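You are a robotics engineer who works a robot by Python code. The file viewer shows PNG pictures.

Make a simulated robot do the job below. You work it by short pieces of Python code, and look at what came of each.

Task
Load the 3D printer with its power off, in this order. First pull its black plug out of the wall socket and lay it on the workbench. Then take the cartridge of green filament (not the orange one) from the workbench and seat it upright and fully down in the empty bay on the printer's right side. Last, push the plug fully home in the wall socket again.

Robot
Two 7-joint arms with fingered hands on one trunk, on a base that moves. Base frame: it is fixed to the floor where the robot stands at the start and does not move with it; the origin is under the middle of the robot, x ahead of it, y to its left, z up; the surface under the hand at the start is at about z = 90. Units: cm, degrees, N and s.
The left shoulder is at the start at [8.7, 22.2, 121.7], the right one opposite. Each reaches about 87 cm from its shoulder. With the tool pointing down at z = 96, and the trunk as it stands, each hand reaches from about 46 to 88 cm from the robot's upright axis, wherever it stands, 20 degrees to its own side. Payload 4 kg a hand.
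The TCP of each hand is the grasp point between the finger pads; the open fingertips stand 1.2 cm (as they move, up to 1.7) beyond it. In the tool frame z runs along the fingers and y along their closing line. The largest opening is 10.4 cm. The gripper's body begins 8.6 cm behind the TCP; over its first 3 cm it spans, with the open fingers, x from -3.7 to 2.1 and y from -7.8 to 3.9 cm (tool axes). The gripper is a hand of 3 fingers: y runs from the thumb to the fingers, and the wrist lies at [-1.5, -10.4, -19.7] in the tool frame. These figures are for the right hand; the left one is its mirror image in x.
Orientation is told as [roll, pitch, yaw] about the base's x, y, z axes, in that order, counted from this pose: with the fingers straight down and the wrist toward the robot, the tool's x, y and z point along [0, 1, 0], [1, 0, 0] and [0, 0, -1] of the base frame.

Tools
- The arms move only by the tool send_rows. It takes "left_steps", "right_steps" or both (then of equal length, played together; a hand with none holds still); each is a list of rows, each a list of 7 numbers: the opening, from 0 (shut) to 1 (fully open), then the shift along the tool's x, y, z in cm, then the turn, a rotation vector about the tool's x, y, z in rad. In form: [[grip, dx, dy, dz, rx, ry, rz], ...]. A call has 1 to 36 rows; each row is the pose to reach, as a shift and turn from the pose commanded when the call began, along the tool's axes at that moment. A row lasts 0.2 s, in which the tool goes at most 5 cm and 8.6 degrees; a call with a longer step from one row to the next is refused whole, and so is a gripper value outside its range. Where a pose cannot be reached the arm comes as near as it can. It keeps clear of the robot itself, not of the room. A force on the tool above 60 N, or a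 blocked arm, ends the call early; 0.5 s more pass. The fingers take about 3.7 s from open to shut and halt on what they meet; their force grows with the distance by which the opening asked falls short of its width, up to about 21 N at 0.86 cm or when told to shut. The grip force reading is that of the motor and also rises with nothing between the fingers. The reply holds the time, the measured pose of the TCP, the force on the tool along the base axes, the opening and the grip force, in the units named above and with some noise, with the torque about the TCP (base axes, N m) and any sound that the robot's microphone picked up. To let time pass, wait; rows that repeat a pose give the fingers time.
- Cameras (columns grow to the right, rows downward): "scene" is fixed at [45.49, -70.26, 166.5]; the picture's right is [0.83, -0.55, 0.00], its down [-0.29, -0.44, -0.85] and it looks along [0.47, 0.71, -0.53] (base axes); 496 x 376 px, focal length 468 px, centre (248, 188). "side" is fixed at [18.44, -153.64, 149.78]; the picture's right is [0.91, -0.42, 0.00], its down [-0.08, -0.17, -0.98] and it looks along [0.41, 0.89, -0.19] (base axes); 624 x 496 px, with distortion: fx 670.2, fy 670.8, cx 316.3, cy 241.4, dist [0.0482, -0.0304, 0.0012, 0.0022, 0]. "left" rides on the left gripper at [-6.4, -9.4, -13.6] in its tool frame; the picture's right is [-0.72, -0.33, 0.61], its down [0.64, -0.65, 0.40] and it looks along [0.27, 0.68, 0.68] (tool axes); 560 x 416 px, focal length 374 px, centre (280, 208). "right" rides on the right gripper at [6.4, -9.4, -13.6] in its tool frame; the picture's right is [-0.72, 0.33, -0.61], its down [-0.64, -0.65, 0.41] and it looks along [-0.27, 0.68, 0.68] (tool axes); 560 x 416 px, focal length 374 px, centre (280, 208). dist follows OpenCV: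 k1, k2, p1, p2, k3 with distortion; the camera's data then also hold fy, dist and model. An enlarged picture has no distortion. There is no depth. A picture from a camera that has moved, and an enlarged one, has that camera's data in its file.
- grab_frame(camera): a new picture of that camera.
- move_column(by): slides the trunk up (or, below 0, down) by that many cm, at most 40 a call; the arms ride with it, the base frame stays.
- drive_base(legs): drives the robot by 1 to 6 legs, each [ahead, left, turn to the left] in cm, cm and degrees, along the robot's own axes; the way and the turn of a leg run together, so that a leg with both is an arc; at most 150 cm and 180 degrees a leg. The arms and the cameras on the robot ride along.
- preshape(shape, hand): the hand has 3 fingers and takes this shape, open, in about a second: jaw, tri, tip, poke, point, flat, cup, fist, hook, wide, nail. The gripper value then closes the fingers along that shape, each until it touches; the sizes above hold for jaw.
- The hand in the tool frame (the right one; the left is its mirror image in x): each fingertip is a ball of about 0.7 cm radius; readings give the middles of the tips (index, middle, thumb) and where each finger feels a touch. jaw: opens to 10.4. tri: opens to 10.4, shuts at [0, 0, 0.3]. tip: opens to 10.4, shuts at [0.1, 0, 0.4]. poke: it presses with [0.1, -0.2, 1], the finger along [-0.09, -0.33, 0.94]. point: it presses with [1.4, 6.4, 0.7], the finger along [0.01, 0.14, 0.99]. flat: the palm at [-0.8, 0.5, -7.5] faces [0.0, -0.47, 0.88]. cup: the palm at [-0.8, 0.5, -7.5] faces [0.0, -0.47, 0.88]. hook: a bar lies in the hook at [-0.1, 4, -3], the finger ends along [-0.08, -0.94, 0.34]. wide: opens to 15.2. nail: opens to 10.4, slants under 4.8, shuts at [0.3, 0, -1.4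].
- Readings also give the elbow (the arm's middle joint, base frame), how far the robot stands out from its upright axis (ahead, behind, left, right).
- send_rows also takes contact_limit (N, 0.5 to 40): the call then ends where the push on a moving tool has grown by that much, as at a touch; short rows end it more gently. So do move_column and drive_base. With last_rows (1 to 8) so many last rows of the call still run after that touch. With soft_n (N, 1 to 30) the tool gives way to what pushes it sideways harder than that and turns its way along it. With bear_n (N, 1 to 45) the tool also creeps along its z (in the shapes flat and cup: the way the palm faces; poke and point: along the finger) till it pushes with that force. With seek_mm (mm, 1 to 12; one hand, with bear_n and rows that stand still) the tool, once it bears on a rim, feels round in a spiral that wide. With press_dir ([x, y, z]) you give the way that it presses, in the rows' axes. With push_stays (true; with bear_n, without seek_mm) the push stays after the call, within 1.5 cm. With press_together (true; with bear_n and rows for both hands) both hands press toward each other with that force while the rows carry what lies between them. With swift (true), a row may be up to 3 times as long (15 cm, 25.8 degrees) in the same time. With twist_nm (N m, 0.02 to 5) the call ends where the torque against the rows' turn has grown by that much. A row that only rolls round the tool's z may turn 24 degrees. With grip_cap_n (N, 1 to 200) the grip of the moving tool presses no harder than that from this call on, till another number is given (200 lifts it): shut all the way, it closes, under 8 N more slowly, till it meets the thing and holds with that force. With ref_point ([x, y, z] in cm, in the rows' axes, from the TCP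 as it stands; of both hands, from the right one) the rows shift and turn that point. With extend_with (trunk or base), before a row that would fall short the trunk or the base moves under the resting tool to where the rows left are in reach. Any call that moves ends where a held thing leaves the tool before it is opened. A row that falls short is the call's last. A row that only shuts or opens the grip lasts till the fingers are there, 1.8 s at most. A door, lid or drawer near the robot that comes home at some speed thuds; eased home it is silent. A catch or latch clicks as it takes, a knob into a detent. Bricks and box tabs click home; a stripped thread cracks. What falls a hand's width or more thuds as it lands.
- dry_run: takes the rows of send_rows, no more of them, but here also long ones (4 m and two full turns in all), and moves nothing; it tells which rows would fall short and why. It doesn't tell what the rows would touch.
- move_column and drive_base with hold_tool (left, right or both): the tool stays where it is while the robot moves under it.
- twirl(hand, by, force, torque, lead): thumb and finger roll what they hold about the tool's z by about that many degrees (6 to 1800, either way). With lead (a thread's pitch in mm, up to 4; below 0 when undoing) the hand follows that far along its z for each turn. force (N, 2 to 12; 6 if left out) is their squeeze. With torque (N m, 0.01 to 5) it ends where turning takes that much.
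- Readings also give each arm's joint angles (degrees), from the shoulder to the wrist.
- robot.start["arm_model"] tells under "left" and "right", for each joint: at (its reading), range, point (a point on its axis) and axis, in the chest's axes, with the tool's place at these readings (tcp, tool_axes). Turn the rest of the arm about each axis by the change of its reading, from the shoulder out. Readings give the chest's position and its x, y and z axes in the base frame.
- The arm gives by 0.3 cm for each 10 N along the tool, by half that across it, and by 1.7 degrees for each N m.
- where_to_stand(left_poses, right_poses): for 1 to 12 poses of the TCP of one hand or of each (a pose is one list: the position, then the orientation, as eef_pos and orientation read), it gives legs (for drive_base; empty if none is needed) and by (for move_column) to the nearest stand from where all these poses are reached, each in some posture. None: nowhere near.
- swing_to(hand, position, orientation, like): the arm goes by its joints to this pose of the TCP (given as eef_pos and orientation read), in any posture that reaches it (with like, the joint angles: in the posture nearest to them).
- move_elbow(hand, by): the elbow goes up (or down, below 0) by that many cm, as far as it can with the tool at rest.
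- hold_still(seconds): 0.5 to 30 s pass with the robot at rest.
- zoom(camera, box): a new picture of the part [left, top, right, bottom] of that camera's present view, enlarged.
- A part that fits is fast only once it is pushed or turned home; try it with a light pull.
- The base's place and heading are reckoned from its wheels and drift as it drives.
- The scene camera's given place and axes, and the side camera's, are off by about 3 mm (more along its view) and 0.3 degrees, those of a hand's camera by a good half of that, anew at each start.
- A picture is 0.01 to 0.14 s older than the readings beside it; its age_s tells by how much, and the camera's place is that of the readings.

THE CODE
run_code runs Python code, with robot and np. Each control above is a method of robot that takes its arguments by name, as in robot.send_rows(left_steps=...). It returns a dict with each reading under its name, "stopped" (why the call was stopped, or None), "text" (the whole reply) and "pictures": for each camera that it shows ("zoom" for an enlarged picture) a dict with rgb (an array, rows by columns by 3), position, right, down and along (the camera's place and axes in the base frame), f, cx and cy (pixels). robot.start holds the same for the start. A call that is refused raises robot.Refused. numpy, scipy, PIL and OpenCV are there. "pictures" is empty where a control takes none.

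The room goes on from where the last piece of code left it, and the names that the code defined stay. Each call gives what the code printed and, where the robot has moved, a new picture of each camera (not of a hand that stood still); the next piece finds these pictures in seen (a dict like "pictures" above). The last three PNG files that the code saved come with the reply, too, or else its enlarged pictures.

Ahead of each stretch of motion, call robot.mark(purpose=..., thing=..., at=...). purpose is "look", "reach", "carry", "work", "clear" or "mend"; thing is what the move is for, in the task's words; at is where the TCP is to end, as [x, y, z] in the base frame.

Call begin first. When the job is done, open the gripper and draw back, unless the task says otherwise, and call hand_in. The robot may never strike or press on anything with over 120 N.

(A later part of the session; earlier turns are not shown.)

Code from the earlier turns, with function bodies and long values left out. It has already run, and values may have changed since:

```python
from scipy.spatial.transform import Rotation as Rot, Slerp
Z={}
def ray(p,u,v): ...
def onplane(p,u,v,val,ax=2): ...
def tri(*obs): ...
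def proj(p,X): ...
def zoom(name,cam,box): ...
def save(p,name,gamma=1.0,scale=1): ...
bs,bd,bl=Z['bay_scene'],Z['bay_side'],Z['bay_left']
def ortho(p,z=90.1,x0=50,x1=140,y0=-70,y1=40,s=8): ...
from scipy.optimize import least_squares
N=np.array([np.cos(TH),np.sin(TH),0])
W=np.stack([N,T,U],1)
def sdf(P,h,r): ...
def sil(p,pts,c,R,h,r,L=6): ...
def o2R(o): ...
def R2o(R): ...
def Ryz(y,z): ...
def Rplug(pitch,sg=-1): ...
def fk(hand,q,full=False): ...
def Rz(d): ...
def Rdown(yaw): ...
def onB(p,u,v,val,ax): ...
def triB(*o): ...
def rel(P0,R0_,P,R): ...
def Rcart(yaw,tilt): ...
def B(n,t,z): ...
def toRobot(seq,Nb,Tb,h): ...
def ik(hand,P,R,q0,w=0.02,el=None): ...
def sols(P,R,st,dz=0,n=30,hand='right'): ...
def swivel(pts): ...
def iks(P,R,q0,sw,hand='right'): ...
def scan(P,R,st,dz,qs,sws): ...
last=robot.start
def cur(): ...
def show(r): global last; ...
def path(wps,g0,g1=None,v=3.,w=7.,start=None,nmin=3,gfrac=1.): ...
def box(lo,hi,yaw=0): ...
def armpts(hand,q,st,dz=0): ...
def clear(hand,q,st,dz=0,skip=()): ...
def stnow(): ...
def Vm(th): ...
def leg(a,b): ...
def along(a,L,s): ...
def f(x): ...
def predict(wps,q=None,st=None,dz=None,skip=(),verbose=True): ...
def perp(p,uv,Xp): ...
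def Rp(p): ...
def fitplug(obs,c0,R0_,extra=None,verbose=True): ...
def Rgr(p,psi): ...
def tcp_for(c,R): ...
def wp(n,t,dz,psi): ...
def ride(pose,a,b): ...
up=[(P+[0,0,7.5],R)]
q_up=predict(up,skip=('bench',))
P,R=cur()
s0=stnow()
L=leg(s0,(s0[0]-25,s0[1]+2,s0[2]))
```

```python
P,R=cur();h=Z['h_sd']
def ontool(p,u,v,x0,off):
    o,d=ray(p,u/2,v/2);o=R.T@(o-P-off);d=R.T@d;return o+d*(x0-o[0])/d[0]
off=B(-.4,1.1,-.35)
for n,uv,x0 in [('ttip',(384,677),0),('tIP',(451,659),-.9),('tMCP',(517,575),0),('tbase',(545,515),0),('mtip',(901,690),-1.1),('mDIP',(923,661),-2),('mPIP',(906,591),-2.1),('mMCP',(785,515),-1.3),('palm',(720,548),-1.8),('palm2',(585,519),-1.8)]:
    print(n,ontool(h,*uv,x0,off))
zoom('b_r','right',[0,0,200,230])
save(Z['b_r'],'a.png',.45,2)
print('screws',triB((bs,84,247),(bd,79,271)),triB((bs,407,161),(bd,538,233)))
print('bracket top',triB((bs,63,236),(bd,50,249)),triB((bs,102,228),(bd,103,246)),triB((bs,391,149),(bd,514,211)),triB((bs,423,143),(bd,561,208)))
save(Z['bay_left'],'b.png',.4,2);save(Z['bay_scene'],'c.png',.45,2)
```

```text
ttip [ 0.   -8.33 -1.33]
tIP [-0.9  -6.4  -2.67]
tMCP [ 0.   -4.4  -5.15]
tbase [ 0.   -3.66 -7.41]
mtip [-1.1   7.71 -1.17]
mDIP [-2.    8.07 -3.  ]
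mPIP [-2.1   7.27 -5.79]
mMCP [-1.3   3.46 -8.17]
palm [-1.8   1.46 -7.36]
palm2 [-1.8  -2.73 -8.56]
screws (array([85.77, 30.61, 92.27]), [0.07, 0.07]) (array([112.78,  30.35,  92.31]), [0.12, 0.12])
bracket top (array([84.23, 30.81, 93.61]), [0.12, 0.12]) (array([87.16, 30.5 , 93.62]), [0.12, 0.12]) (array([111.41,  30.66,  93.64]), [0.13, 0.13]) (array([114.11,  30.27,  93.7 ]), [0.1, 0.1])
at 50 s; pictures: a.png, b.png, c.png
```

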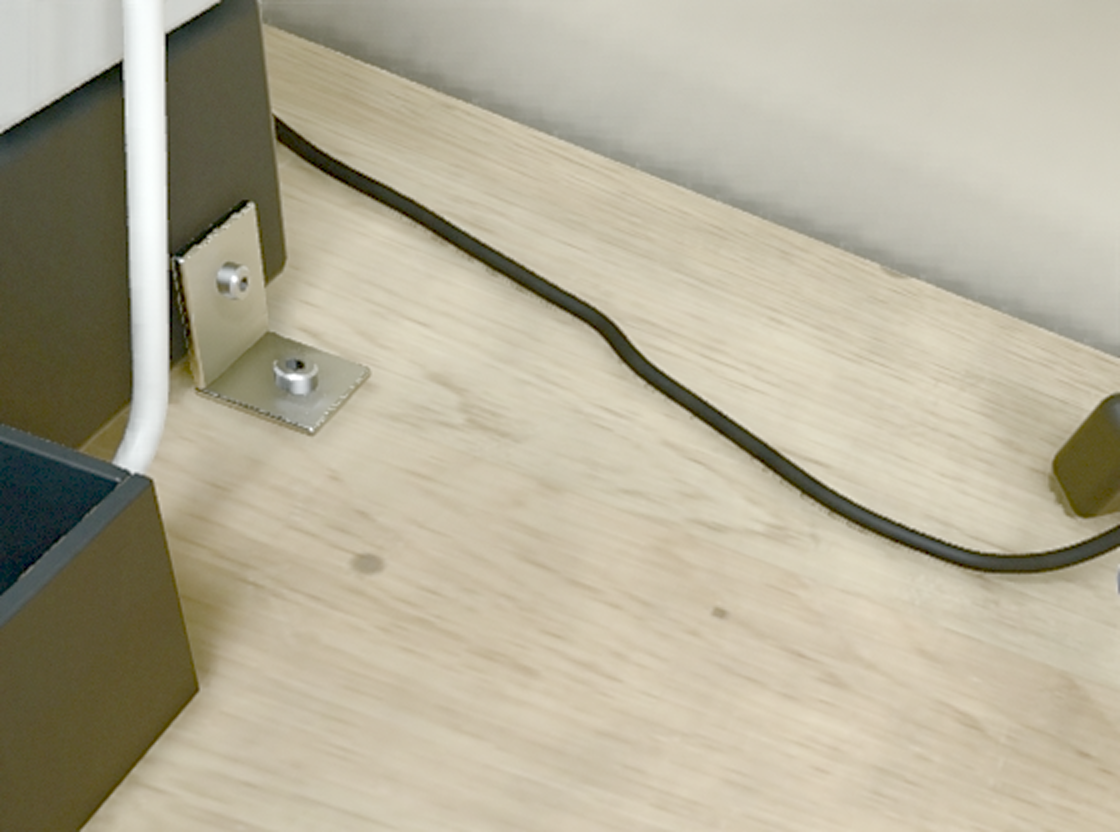

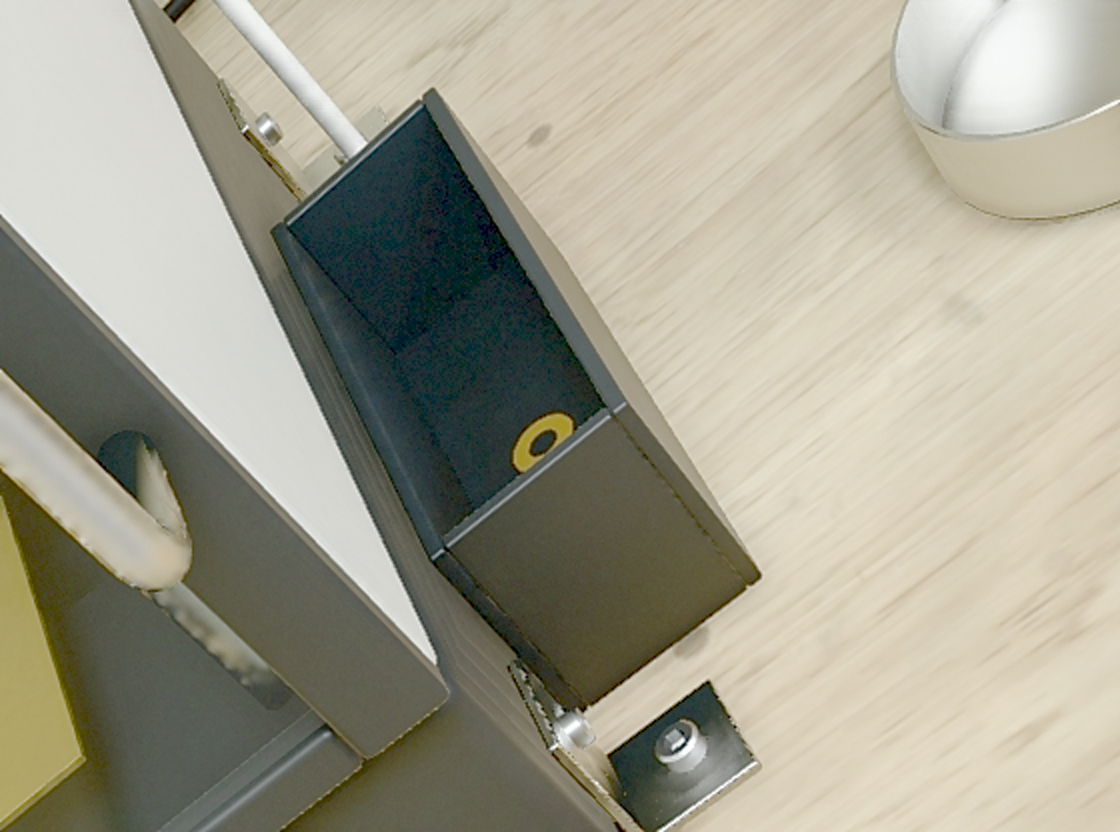

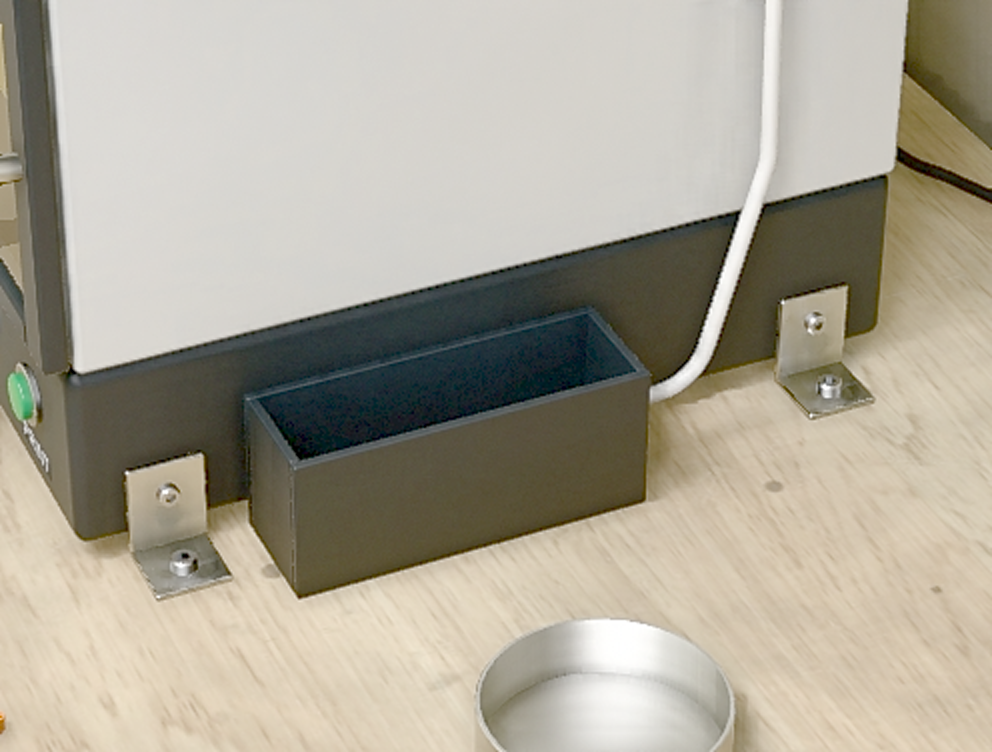

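```python
br=Z['b_r']
print('bay corner odo',onB(br,152/2,478/2,96.2,2),onB(br,198/2,690/2,90.2,2),onB(br,0,627/2,96.2,2))
print('knot',onB(br,367/2,564/2,90,2),triB((bs,387,243),(bl,270,67)),onB(bl,270,67,90,2))
def Rc(psi,hp=62,tilt=8): return Rz(psi)@Rot.from_rotvec(np.radians(tilt)*N).as_matrix()@Rplug(hp)
Rt=W.T@Rc(0)
for n,v in [('index',[.62,8.1,-1.2]),('middle',[-1.12,8.0,-1.03]),('thumb',[0,-6.5,-.05]),('thumb open',[0,-8.33,-1.41]),('IP open',[0,-6.4,-2.67]),('cam',[8.3,-10,-14.5])]: print(n,Rt@v)
DR=B(.3,-1.0,0)
CC=B(70.6,-1.45,96.7)+DR
def cart_tcp(c,psi,dz=0,dy=0): return c+Rz(psi)@B(.62,.72+dy,5.5+dz)
wps=[(B(86,3,107.5),Rc(42,65,3)),(B(75,-1.5,108),Rc(0)),(cart_tcp(CC,-9,3.6,-.3),Rc(-9))]
q=predict(wps,skip=('cart',));predict([(cart_tcp(CC,-9),Rc(-9)),(cart_tcp(CC,-9,2),Rc(-9)),(B(84,10,109),Rc(45)),(B(95,22,110),Rc(90)),(B(95,27,109),Rc(90)),(B(95,27,102.5),Rc(90))],q=q,skip=('cart','bay'))
```

```text
bay corner odo [103.36  24.09  96.2 ] [103.39  24.14  90.2 ] [99.27 24.12 96.2 ]
knot [108.49  23.01  90.  ] (array([107.51,  23.71,  90.49]), [0.01, 0.01]) [108.29  23.74  90.  ]
index [-0.02 -8.21  0.21]
middle [-1.47 -7.98 -0.73]
thumb [-0.02  6.43  0.95]
thumb open [-0.66  8.08  2.39]
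IP open [-1.25  6.01  3.23]
cam [ 0.52  7.58 17.93]
[ 86.    3.  107.5] [  86.  115.  -96.  107. -117.   68.  -57.] err 0.0 sw 71 (7.4, 'dish', 'thumb')
[ 75.   -1.5 108. ] [  88.  119.  -94.  124. -110.   99.  -11.] err 0.0 sw 74 (10.9, 'letters', 'finger')
[ 71.58  -2.13 105.8 ] [  87.  118.  -96.  128. -107.  103.    3.] err 0.0 sw 72 (8.7, 'letters', 'finger')
[ 71.62  -1.84 102.2 ] [  84.  115.  -99.  128. -109.   98.    7.] err 0.0 sw 69 (5.7, 'letters', 'finger')
[ 71.62  -1.84 104.2 ] [  86.  117.  -97.  128. -108.  101.    5.] err 0.0 sw 71 (7.4, 'letters', 'finger')
[ 84.  10. 109.] [  89.  111.  -94.  109. -113.   70.  -52.] err 0.0 sw 74 (8.6, 'letters', 'finger')
[ 95.  22. 110.] [  82.   85.  -87.   60.  -75.   49. -130.] err 0.0 sw 74 (5.9, 'printer', 'cam')
[ 95.  27. 109.] [  83.   78.  -88.   56.  -77.   49. -126.] err 0.0 sw 74 (0.9, 'printer', 'cam')
[ 95.   27.  102.5] [  77.   77.  -89.   57.  -77.   41. -125.] err 0.0 sw 70 (0.9, 'printer', 'cam')
at 50 s; pictures: none, as the robot has not moved
```

```python
DR=B(.45,-.7,0);CC=B(70.6,-1.45,96.7)+DR
wps=[(B(86,3,107.5),Rc(42,65,3)),(B(75,-1.3,108),Rc(0)),(cart_tcp(CC,-9,3.8,0),Rc(-9))]
robot.mark(purpose='reach',thing='cartridge of green filament',at=[float(a) for a in cart_tcp(CC,-9)])
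show(robot.send_rows(right_steps=path(wps,1,v=2.5,w=6.5)))
zoom('g_sc','scene',[120,235,260,345]);zoom('g_sd','side',[205,265,310,350])
save(robot.grab_frame(camera='right')['pictures']['right'],'a.png',.6,2);save(Z['g_sc'],'b.png',.6,2);save(Z['g_sd'],'c.png',.6,2)
```

```text
stopped None t 54.2 | TCP base [ 70.63 -12.27 106.08] bench [ 71.67  -1.45 106.08] ori [28.3, 8.1, -107.9]
 F bench [-0.12 -0.52 -0.3 ] M [-0.01 -0.    0.03] width 15.15 grip 0.2 tips [[0.66, 8.14, -1.42], [-1.14, 8.27, -1.34], [0.04, -8.36, -1.55]]
 q [82.9, 116.7, -91.5, 128.3, -105.6, 102.7, 4.7] elbow [ 50.47 -20.66 132.11] base [8.6, 8.67, 38.6] chest [8.91, 8.47, 120.61]
  right joints allow a turn about the tool's z of : [180.0, -50.0]
at 54 s; pictures: scene, right, side, a.png, b.png, c.png
```

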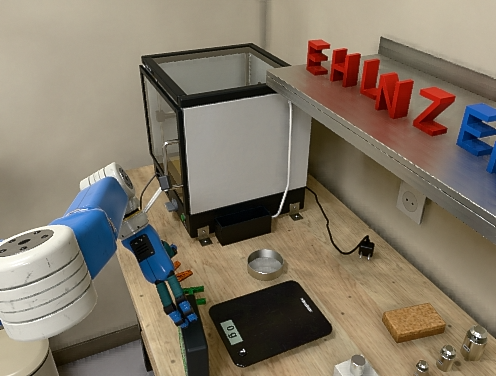

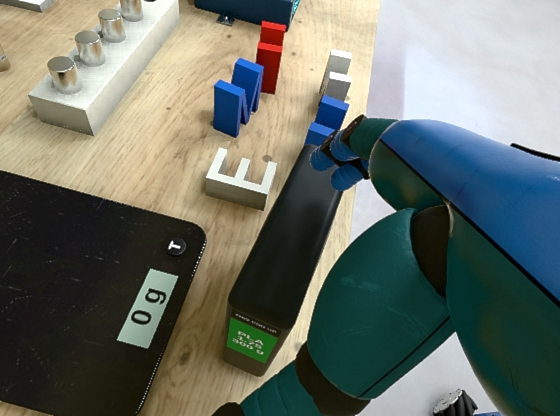

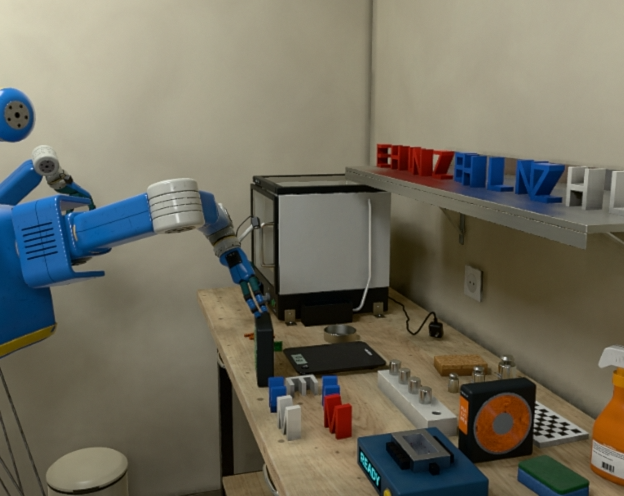

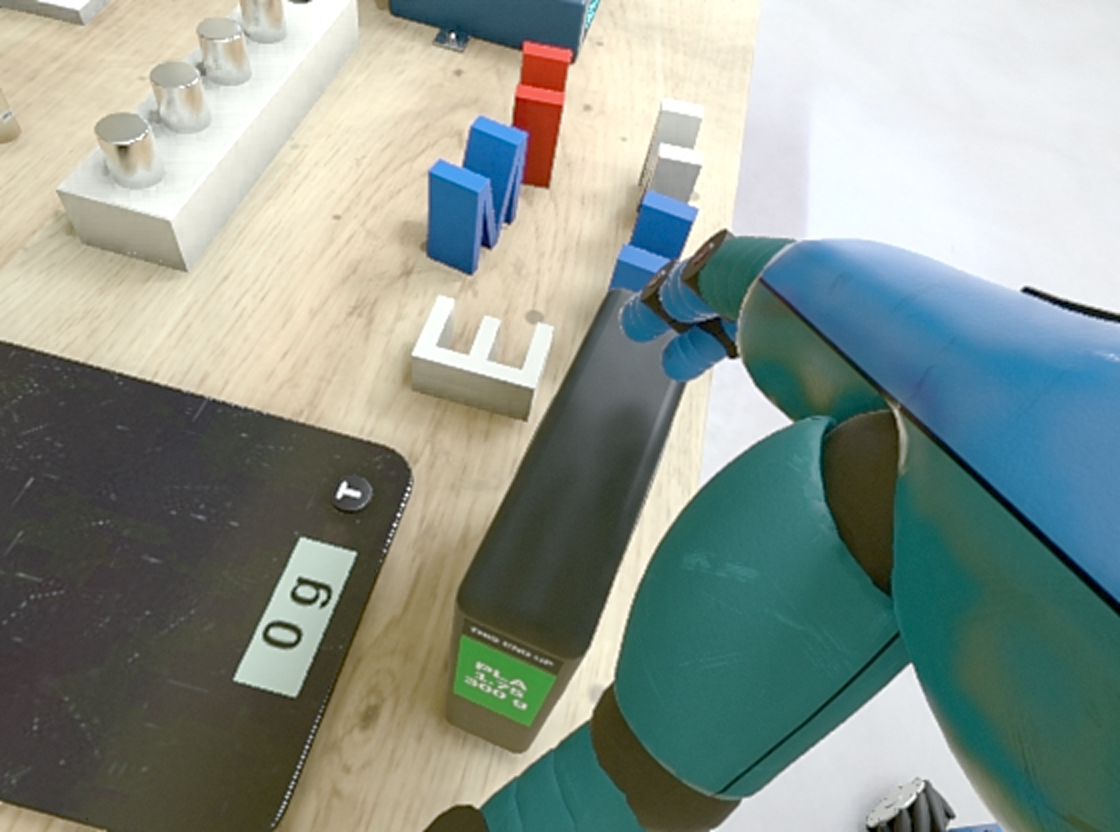

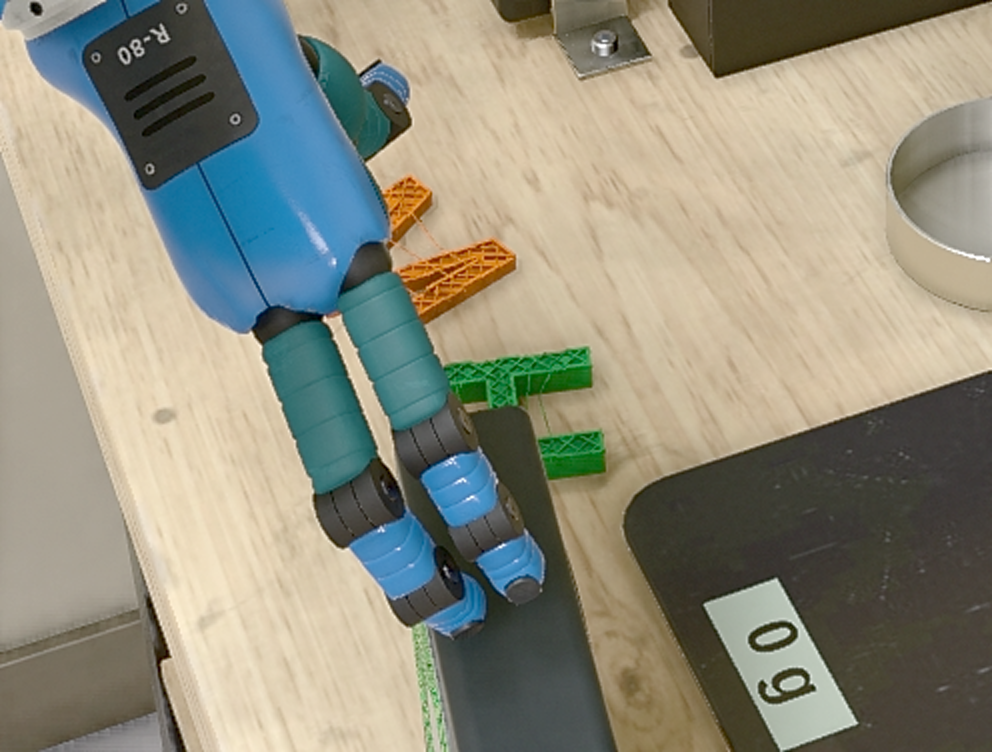

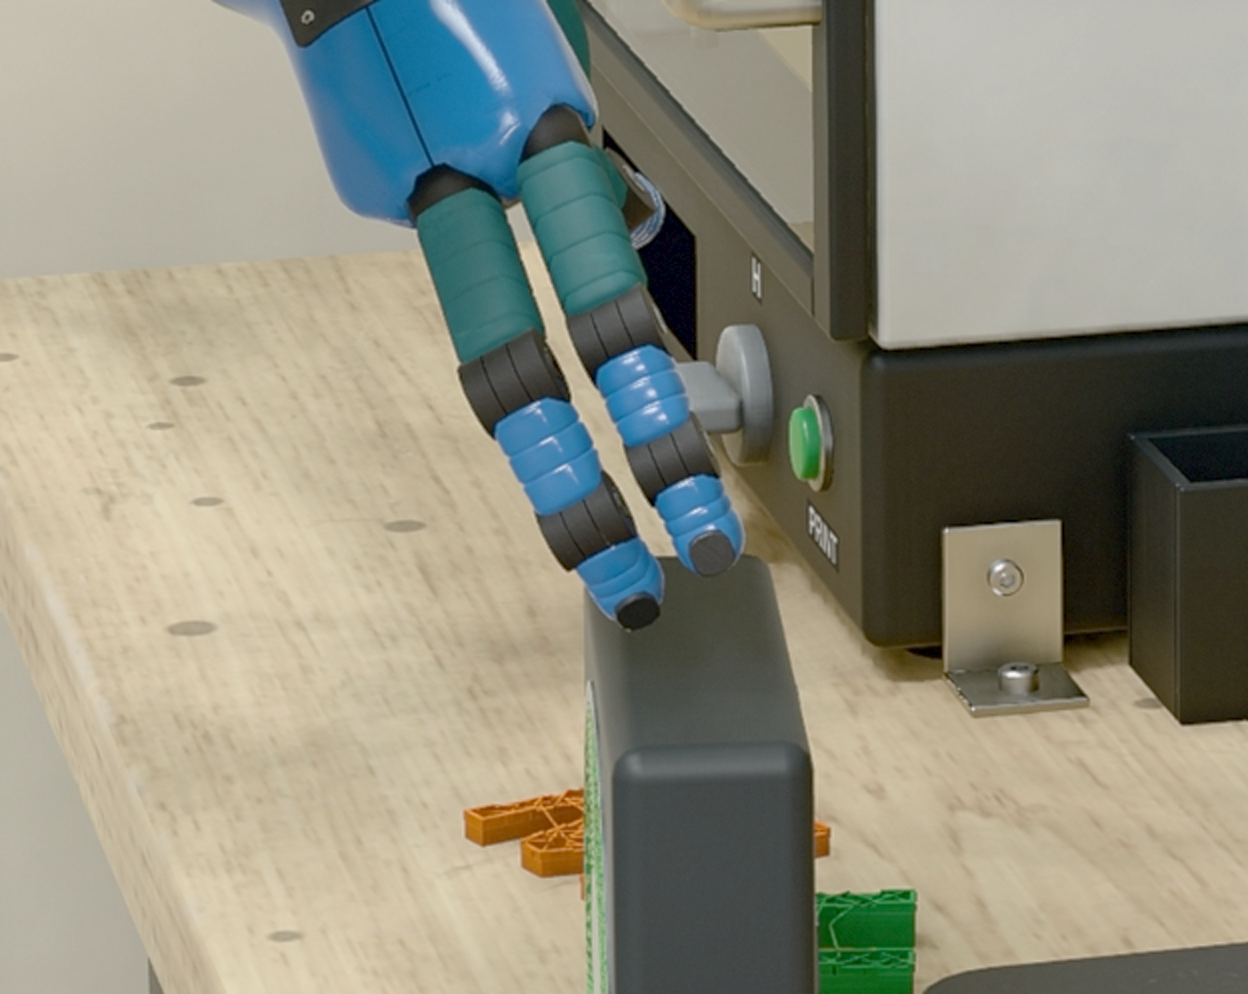

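```python
zoom('g_r','right',[170,120,400,390]);zoom('g_sc','scene',[125,275,258,376]);zoom('g_sd','side',[205,298,325,394])
save(Z['g_r'],'a.png',.6,2);save(Z['g_sc'],'b.png',.6,2);save(Z['g_sd'],'c.png',.6,2)
```

```text
at 54 s; pictures: a.png, b.png, c.png
```

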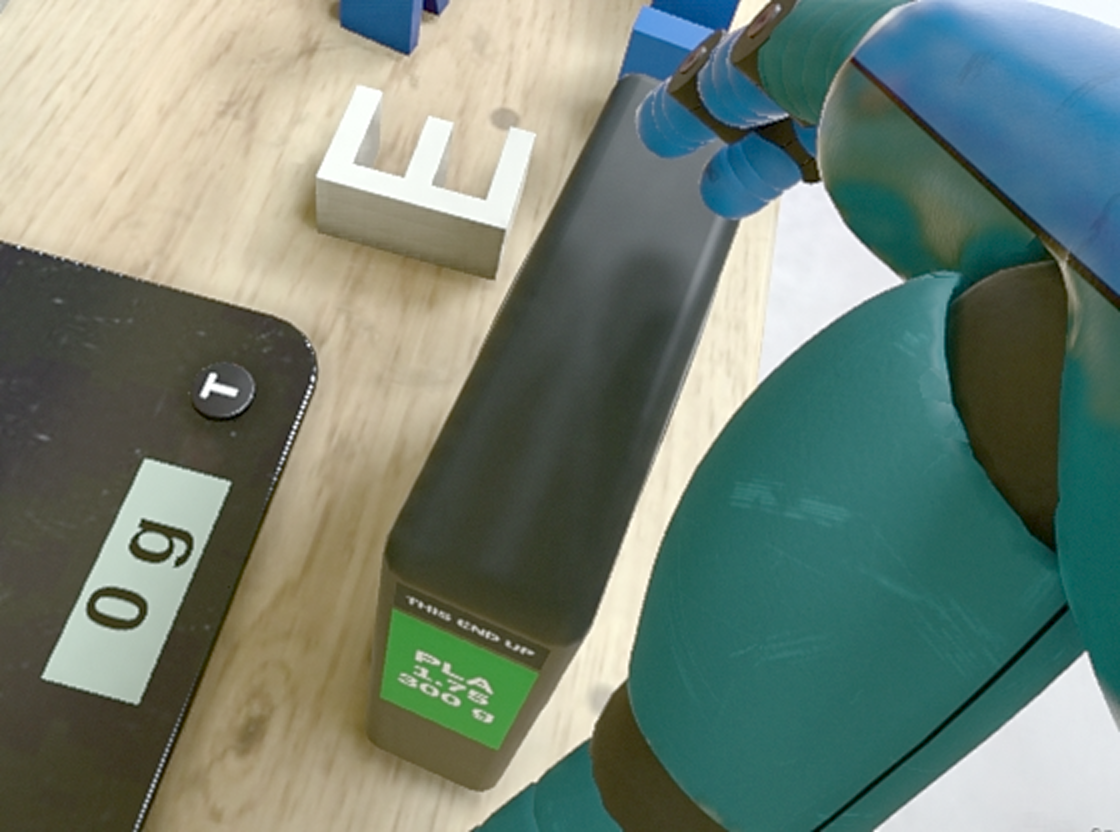

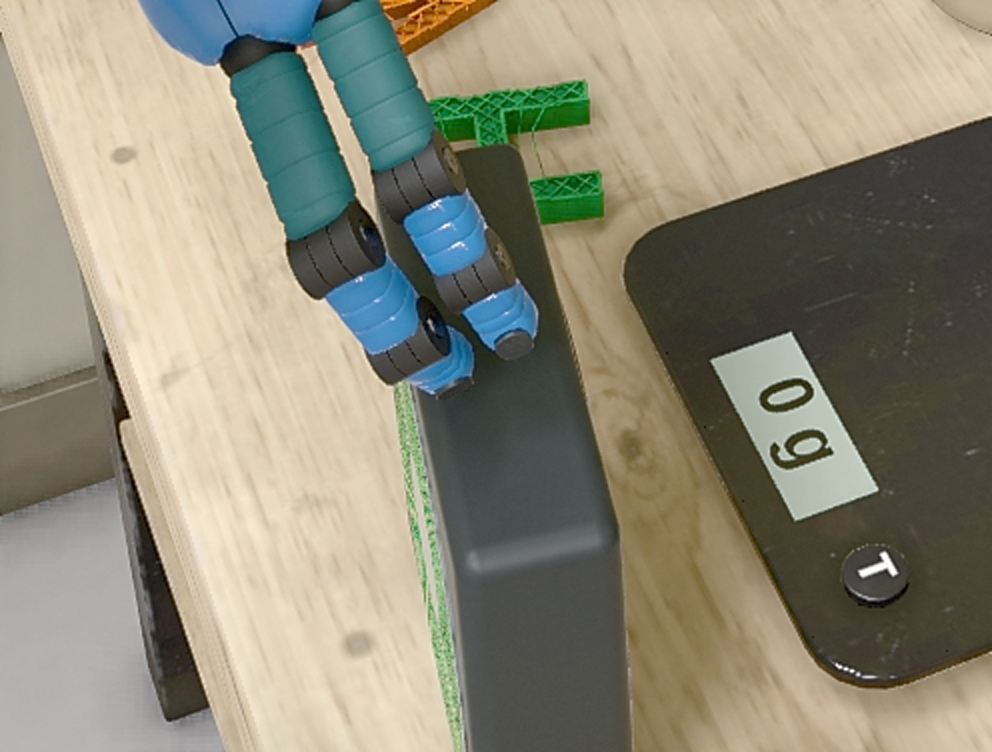

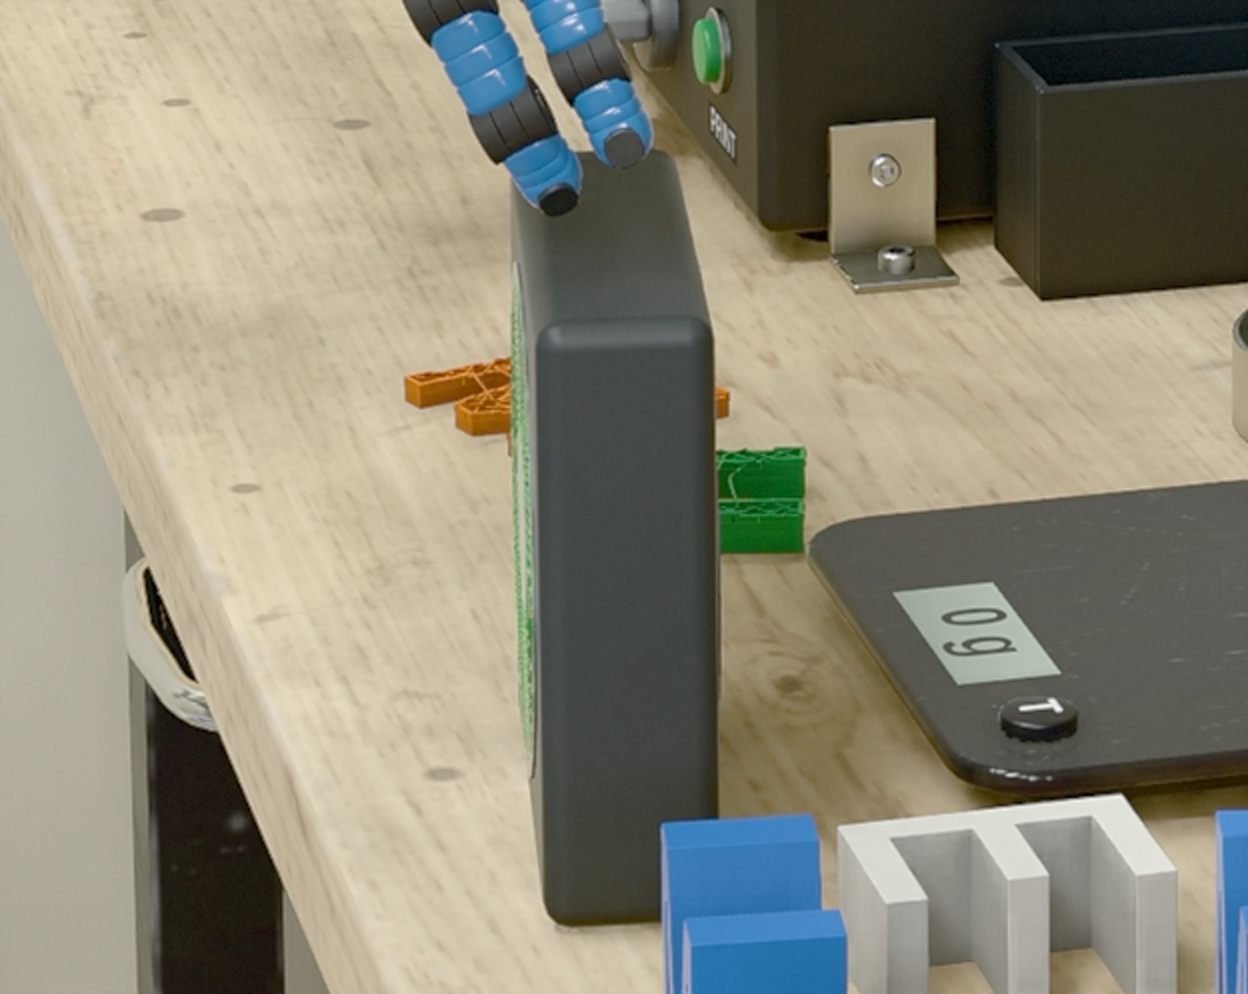

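```python
g_r=np.array([(636,74),(620,82),(560,200),(480,358),(388,543),(378,630),(368,732),(378,748),(478,790),(495,783),(540,708),(585,638),(630,520),(690,357),(735,232)])/2
g_sc=np.array([(470,149),(510,146),(521,158),(560,295),(600,450),(619,528),(626,640),(385,240)])/2
g_sd=np.array([(590,153),(660,153),(674,165),(695,250),(712,330),(717,560),(718,800),(655,921),(565,924),(546,910),(533,810),(512,240)])/2
P,R=cur();X=P+np.array(last['right_fingertips'])@R.T
def f(x):
    Q=Rz(x[7]);zo=np.array([0,0,x[8]])
    return np.r_[sil(Z['g_sc'],g_sc,x[:3]+zo,Q,x[3:6],x[6],12),sil(Z['g_sd'],g_sd,x[:3]-zo,Q,x[3:6],x[6],12),sil(Z['g_r'],g_r,x[9:12],Rz(x[12]),x[3:6],x[6],12)]
def cj(f,h=.01): return lambda x:np.stack([(f(x+e*h)-f(x-e*h))/(2*h) for e in np.eye(len(x))],1)
s=least_squares(f,[68,-16.5,96.8,1.85,6.5,6.6,.5,-17,.1,68.3,-17.2,96.7,-17],jac=cj(f));x=s.x
print('fixed',x[:3]@W,x[7]+8.7,'half',x[3:7],'odo',x[9:12]@W,x[12]+8.7,np.abs(s.fun).max(),x[8])
s2=least_squares(lambda d:np.r_[perp(Z['g_sc'],(506,322),X[0]+d+[0,0,x[8]]),perp(Z['g_sc'],(443,362),X[1]+d+[0,0,x[8]]),perp(Z['g_sd'],(620,132),X[0]+d-[0,0,x[8]]),perp(Z['g_sd'],(549,177),X[1]+d-[0,0,x[8]])],np.zeros(3));print('cam-odo',s2.x@W,'cart odo',(x[:3]-s2.x)@W)
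CH_=x[3:6].copy();CRAD=x[6];cx=x.copy()
```

```text
fixed [70.3  -6.91 97.02] -8.892291174914764 half [1.86 6.49 6.68 0.69] odo [70.55 -7.11 97.26] -9.58215391545177 0.08553623068885641 0.3125831523074903
cam-odo [-0.16  0.3   0.2 ] cart odo [70.46 -7.21 96.81]
at 54 s; pictures: none, as the robot has not moved
```

```python
CC=B(70.5,-7.17,96.7);psi=-9.2
wps=[(cart_tcp(CC,psi,3.8,.6),Rc(psi)),(cart_tcp(CC,psi,3.2,-.45),Rc(psi)),(cart_tcp(CC,psi,1.,-.4),Rc(psi)),(cart_tcp(CC,psi,0,0),Rc(psi))]
q=predict(wps,skip=('cart',))
robot.mark(purpose='reach',thing='cartridge of green filament',at=[float(a) for a in wps[-1][0]])
show(robot.send_rows(right_steps=path(wps,1,v=1.1)))
def cartpics():
    zoom('g_r','right',[150,130,420,416]);zoom('g_sc','scene',[125,262,258,362]);zoom('g_sd','side',[210,275,310,355])
    save(Z['g_r'],'a.png',.6,2);save(Z['g_sc'],'b.png',.6,2);save(Z['g_sd'],'c.png',.6,2)
cartpics()
```

```text
[ 71.32  -5.97 106.  ] [  82.  125.  -93.  130. -108.   99.   -2.] err 0.0 sw 71 (7.7, 'clutter', 'finger')
[ 71.16  -7.   105.4 ] [  81.  127.  -94.  130. -109.   98.   -3.] err 0.0 sw 70 (6.6, 'clutter', 'finger')
[ 71.16  -6.95 103.2 ] [  79.  125.  -96.  130. -111.   95.    0.] err 0.0 sw 68 (4.8, 'clutter', 'finger')
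[ 71.23  -6.56 102.2 ] [  79.  124.  -97.  130. -112.   94.    2.] err 0.0 sw 67 (4.1, 'letters', 'finger')
stopped None t 56.9 | TCP base [ 69.55 -17.28 102.17] bench [ 71.36  -6.56 102.17] ori [27.8, 7.9, -107.8]
 F bench [-1.03 -1.17 -0.2 ] M [-0.01 -0.01  0.06] width 15.15 grip 0.1 tips [[0.66, 8.14, -1.42], [-1.14, 8.27, -1.34], [0.04, -8.36, -1.55]]
 q [82.7, 123.4, -101.4, 130.1, -112.6, 94.3, 2.2] elbow [ 47.73 -23.45 131.92] base [8.59, 8.67, 38.6] chest [9.01, 8.47, 120.66]
  right joints allow a turn about the tool's z of : [180.0, -60.0]
at 57 s; pictures: scene, right, side, a.png, b.png, c.png
```

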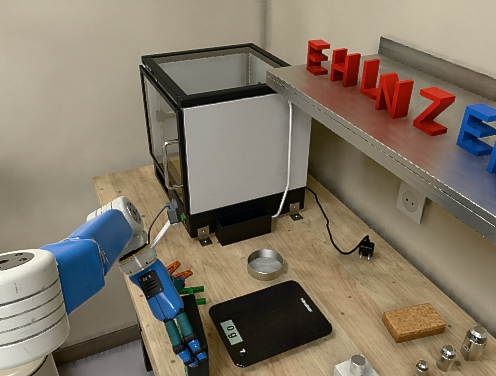

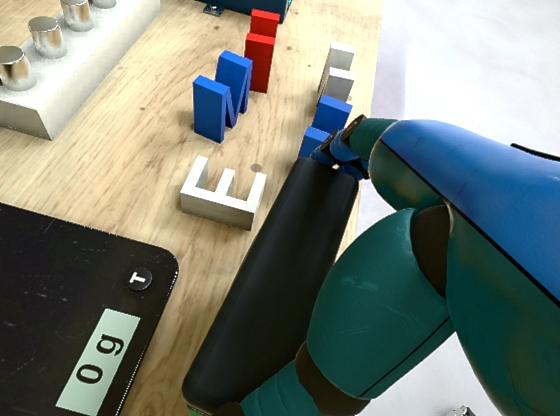

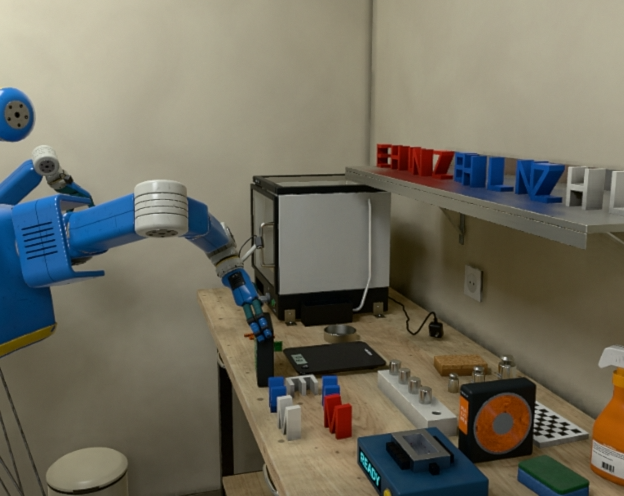

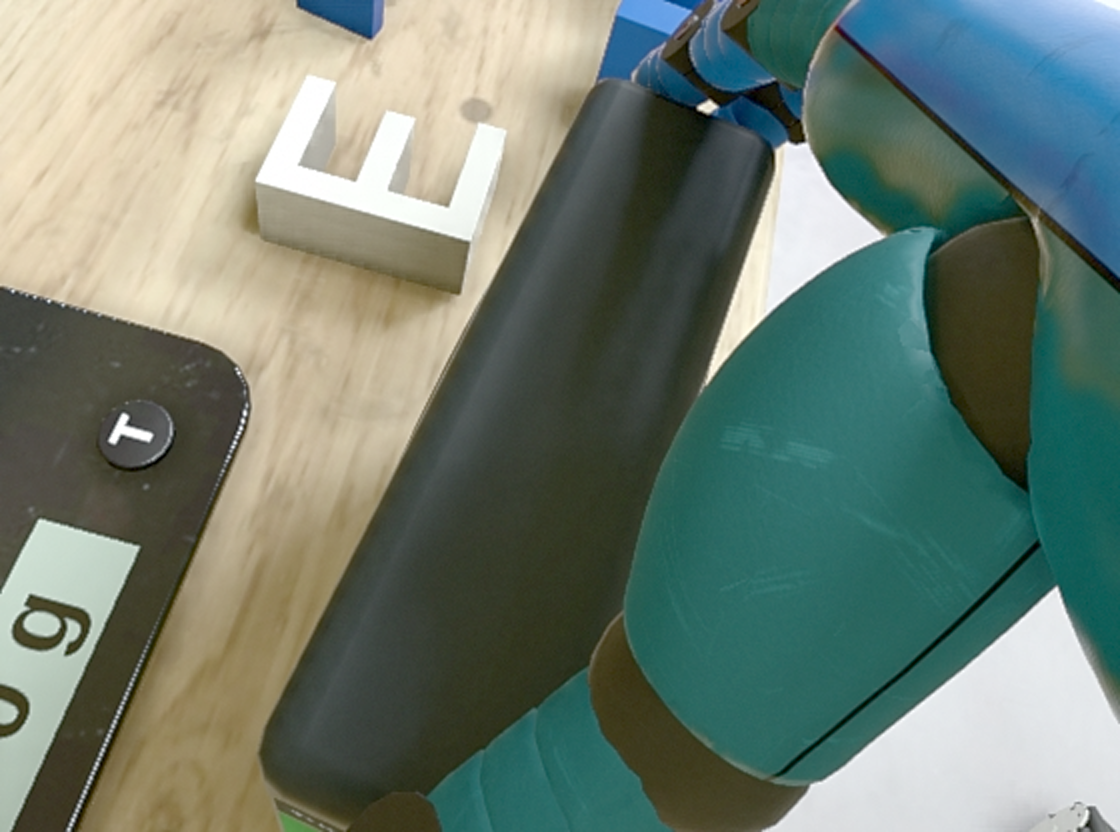

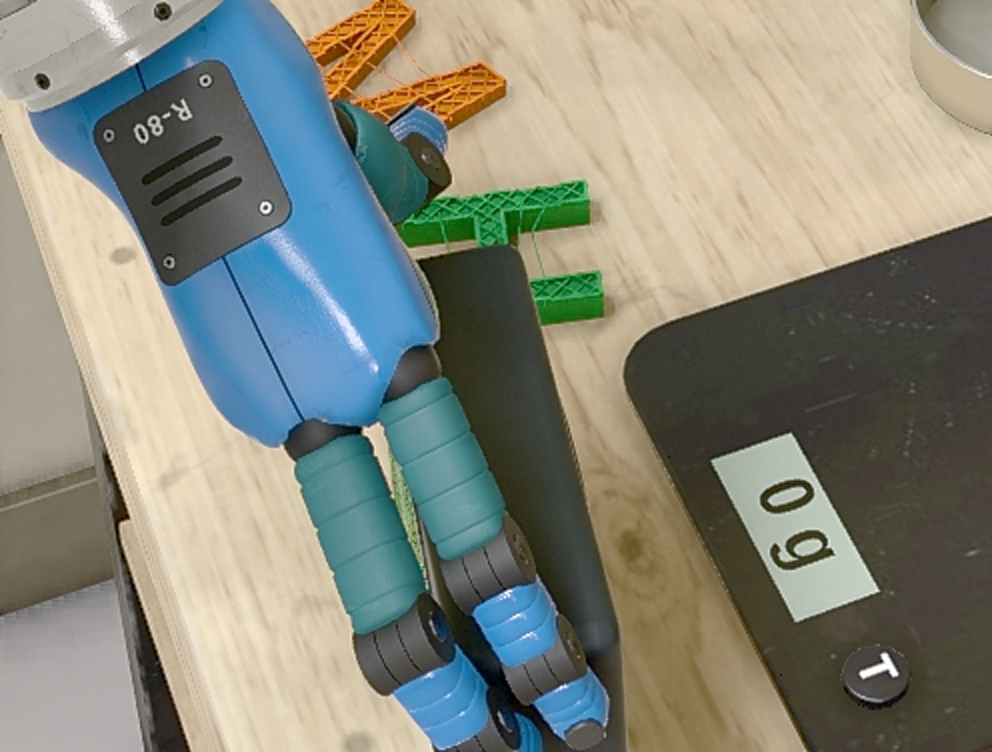

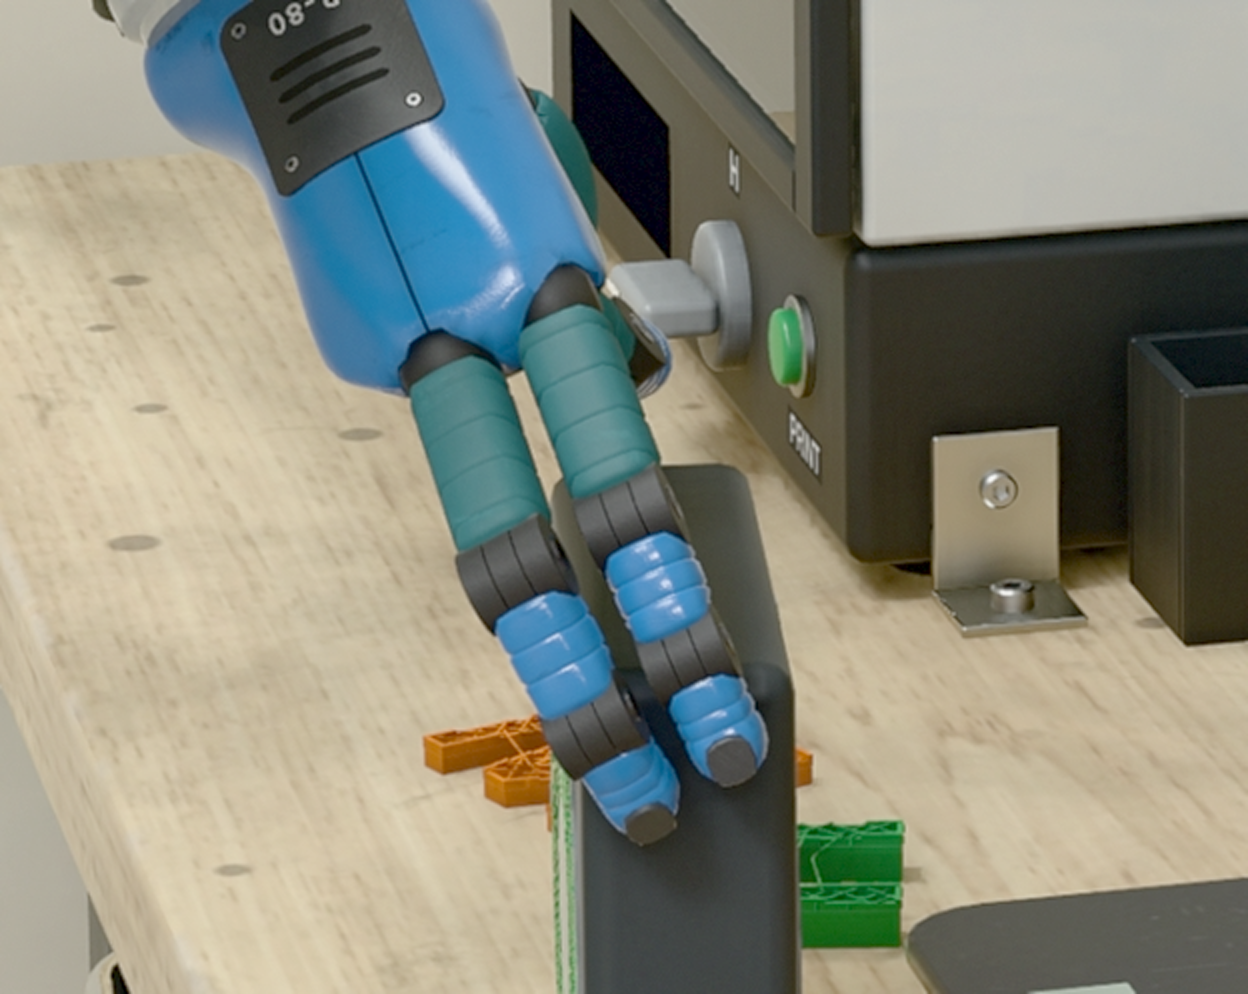

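```python
P,R=cur();r_=rel(P,R,P+Rz(psi)@B(0,.2,-.25),R)
show(robot.send_rows(right_steps=[[.97]+r_,[.88]+r_,[0]+r_,[0]+r_]))
cartpics()
```

```text
stopped None t 60.0 | TCP base [ 69.57 -17.21 101.86] bench [ 71.37  -6.49 101.86] ori [27.8, 7.8, -107.8]
 F bench [-0.29 -0.75  2.5 ] M [-0.06  0.02  0.01] width 14.17 grip 5.2 tips [[0.6, 7.68, -0.96], [-1.12, 7.74, -0.91], [0.0, -7.33, -0.77]]
 q [82.5, 122.8, -101.5, 129.9, -112.7, 94.2, 2.5] elbow [ 47.73 -22.99 131.96] base [8.6, 8.67, 38.6] chest [8.82, 8.47, 120.65]
  left_mean force : [0.13, 0.13, 0.23]
  right_mean force : [-0.69, -1.43, 1.65]
  right_touch : [[0.63, 6.64, -2.46], [-1.09, 7.04, -0.8], [-0.33, -6.13, -1.01]]
  right joints allow a turn about the tool's z of : [180.0, -60.0]
at 60 s; pictures: scene, right, side, a.png, b.png, c.png
```

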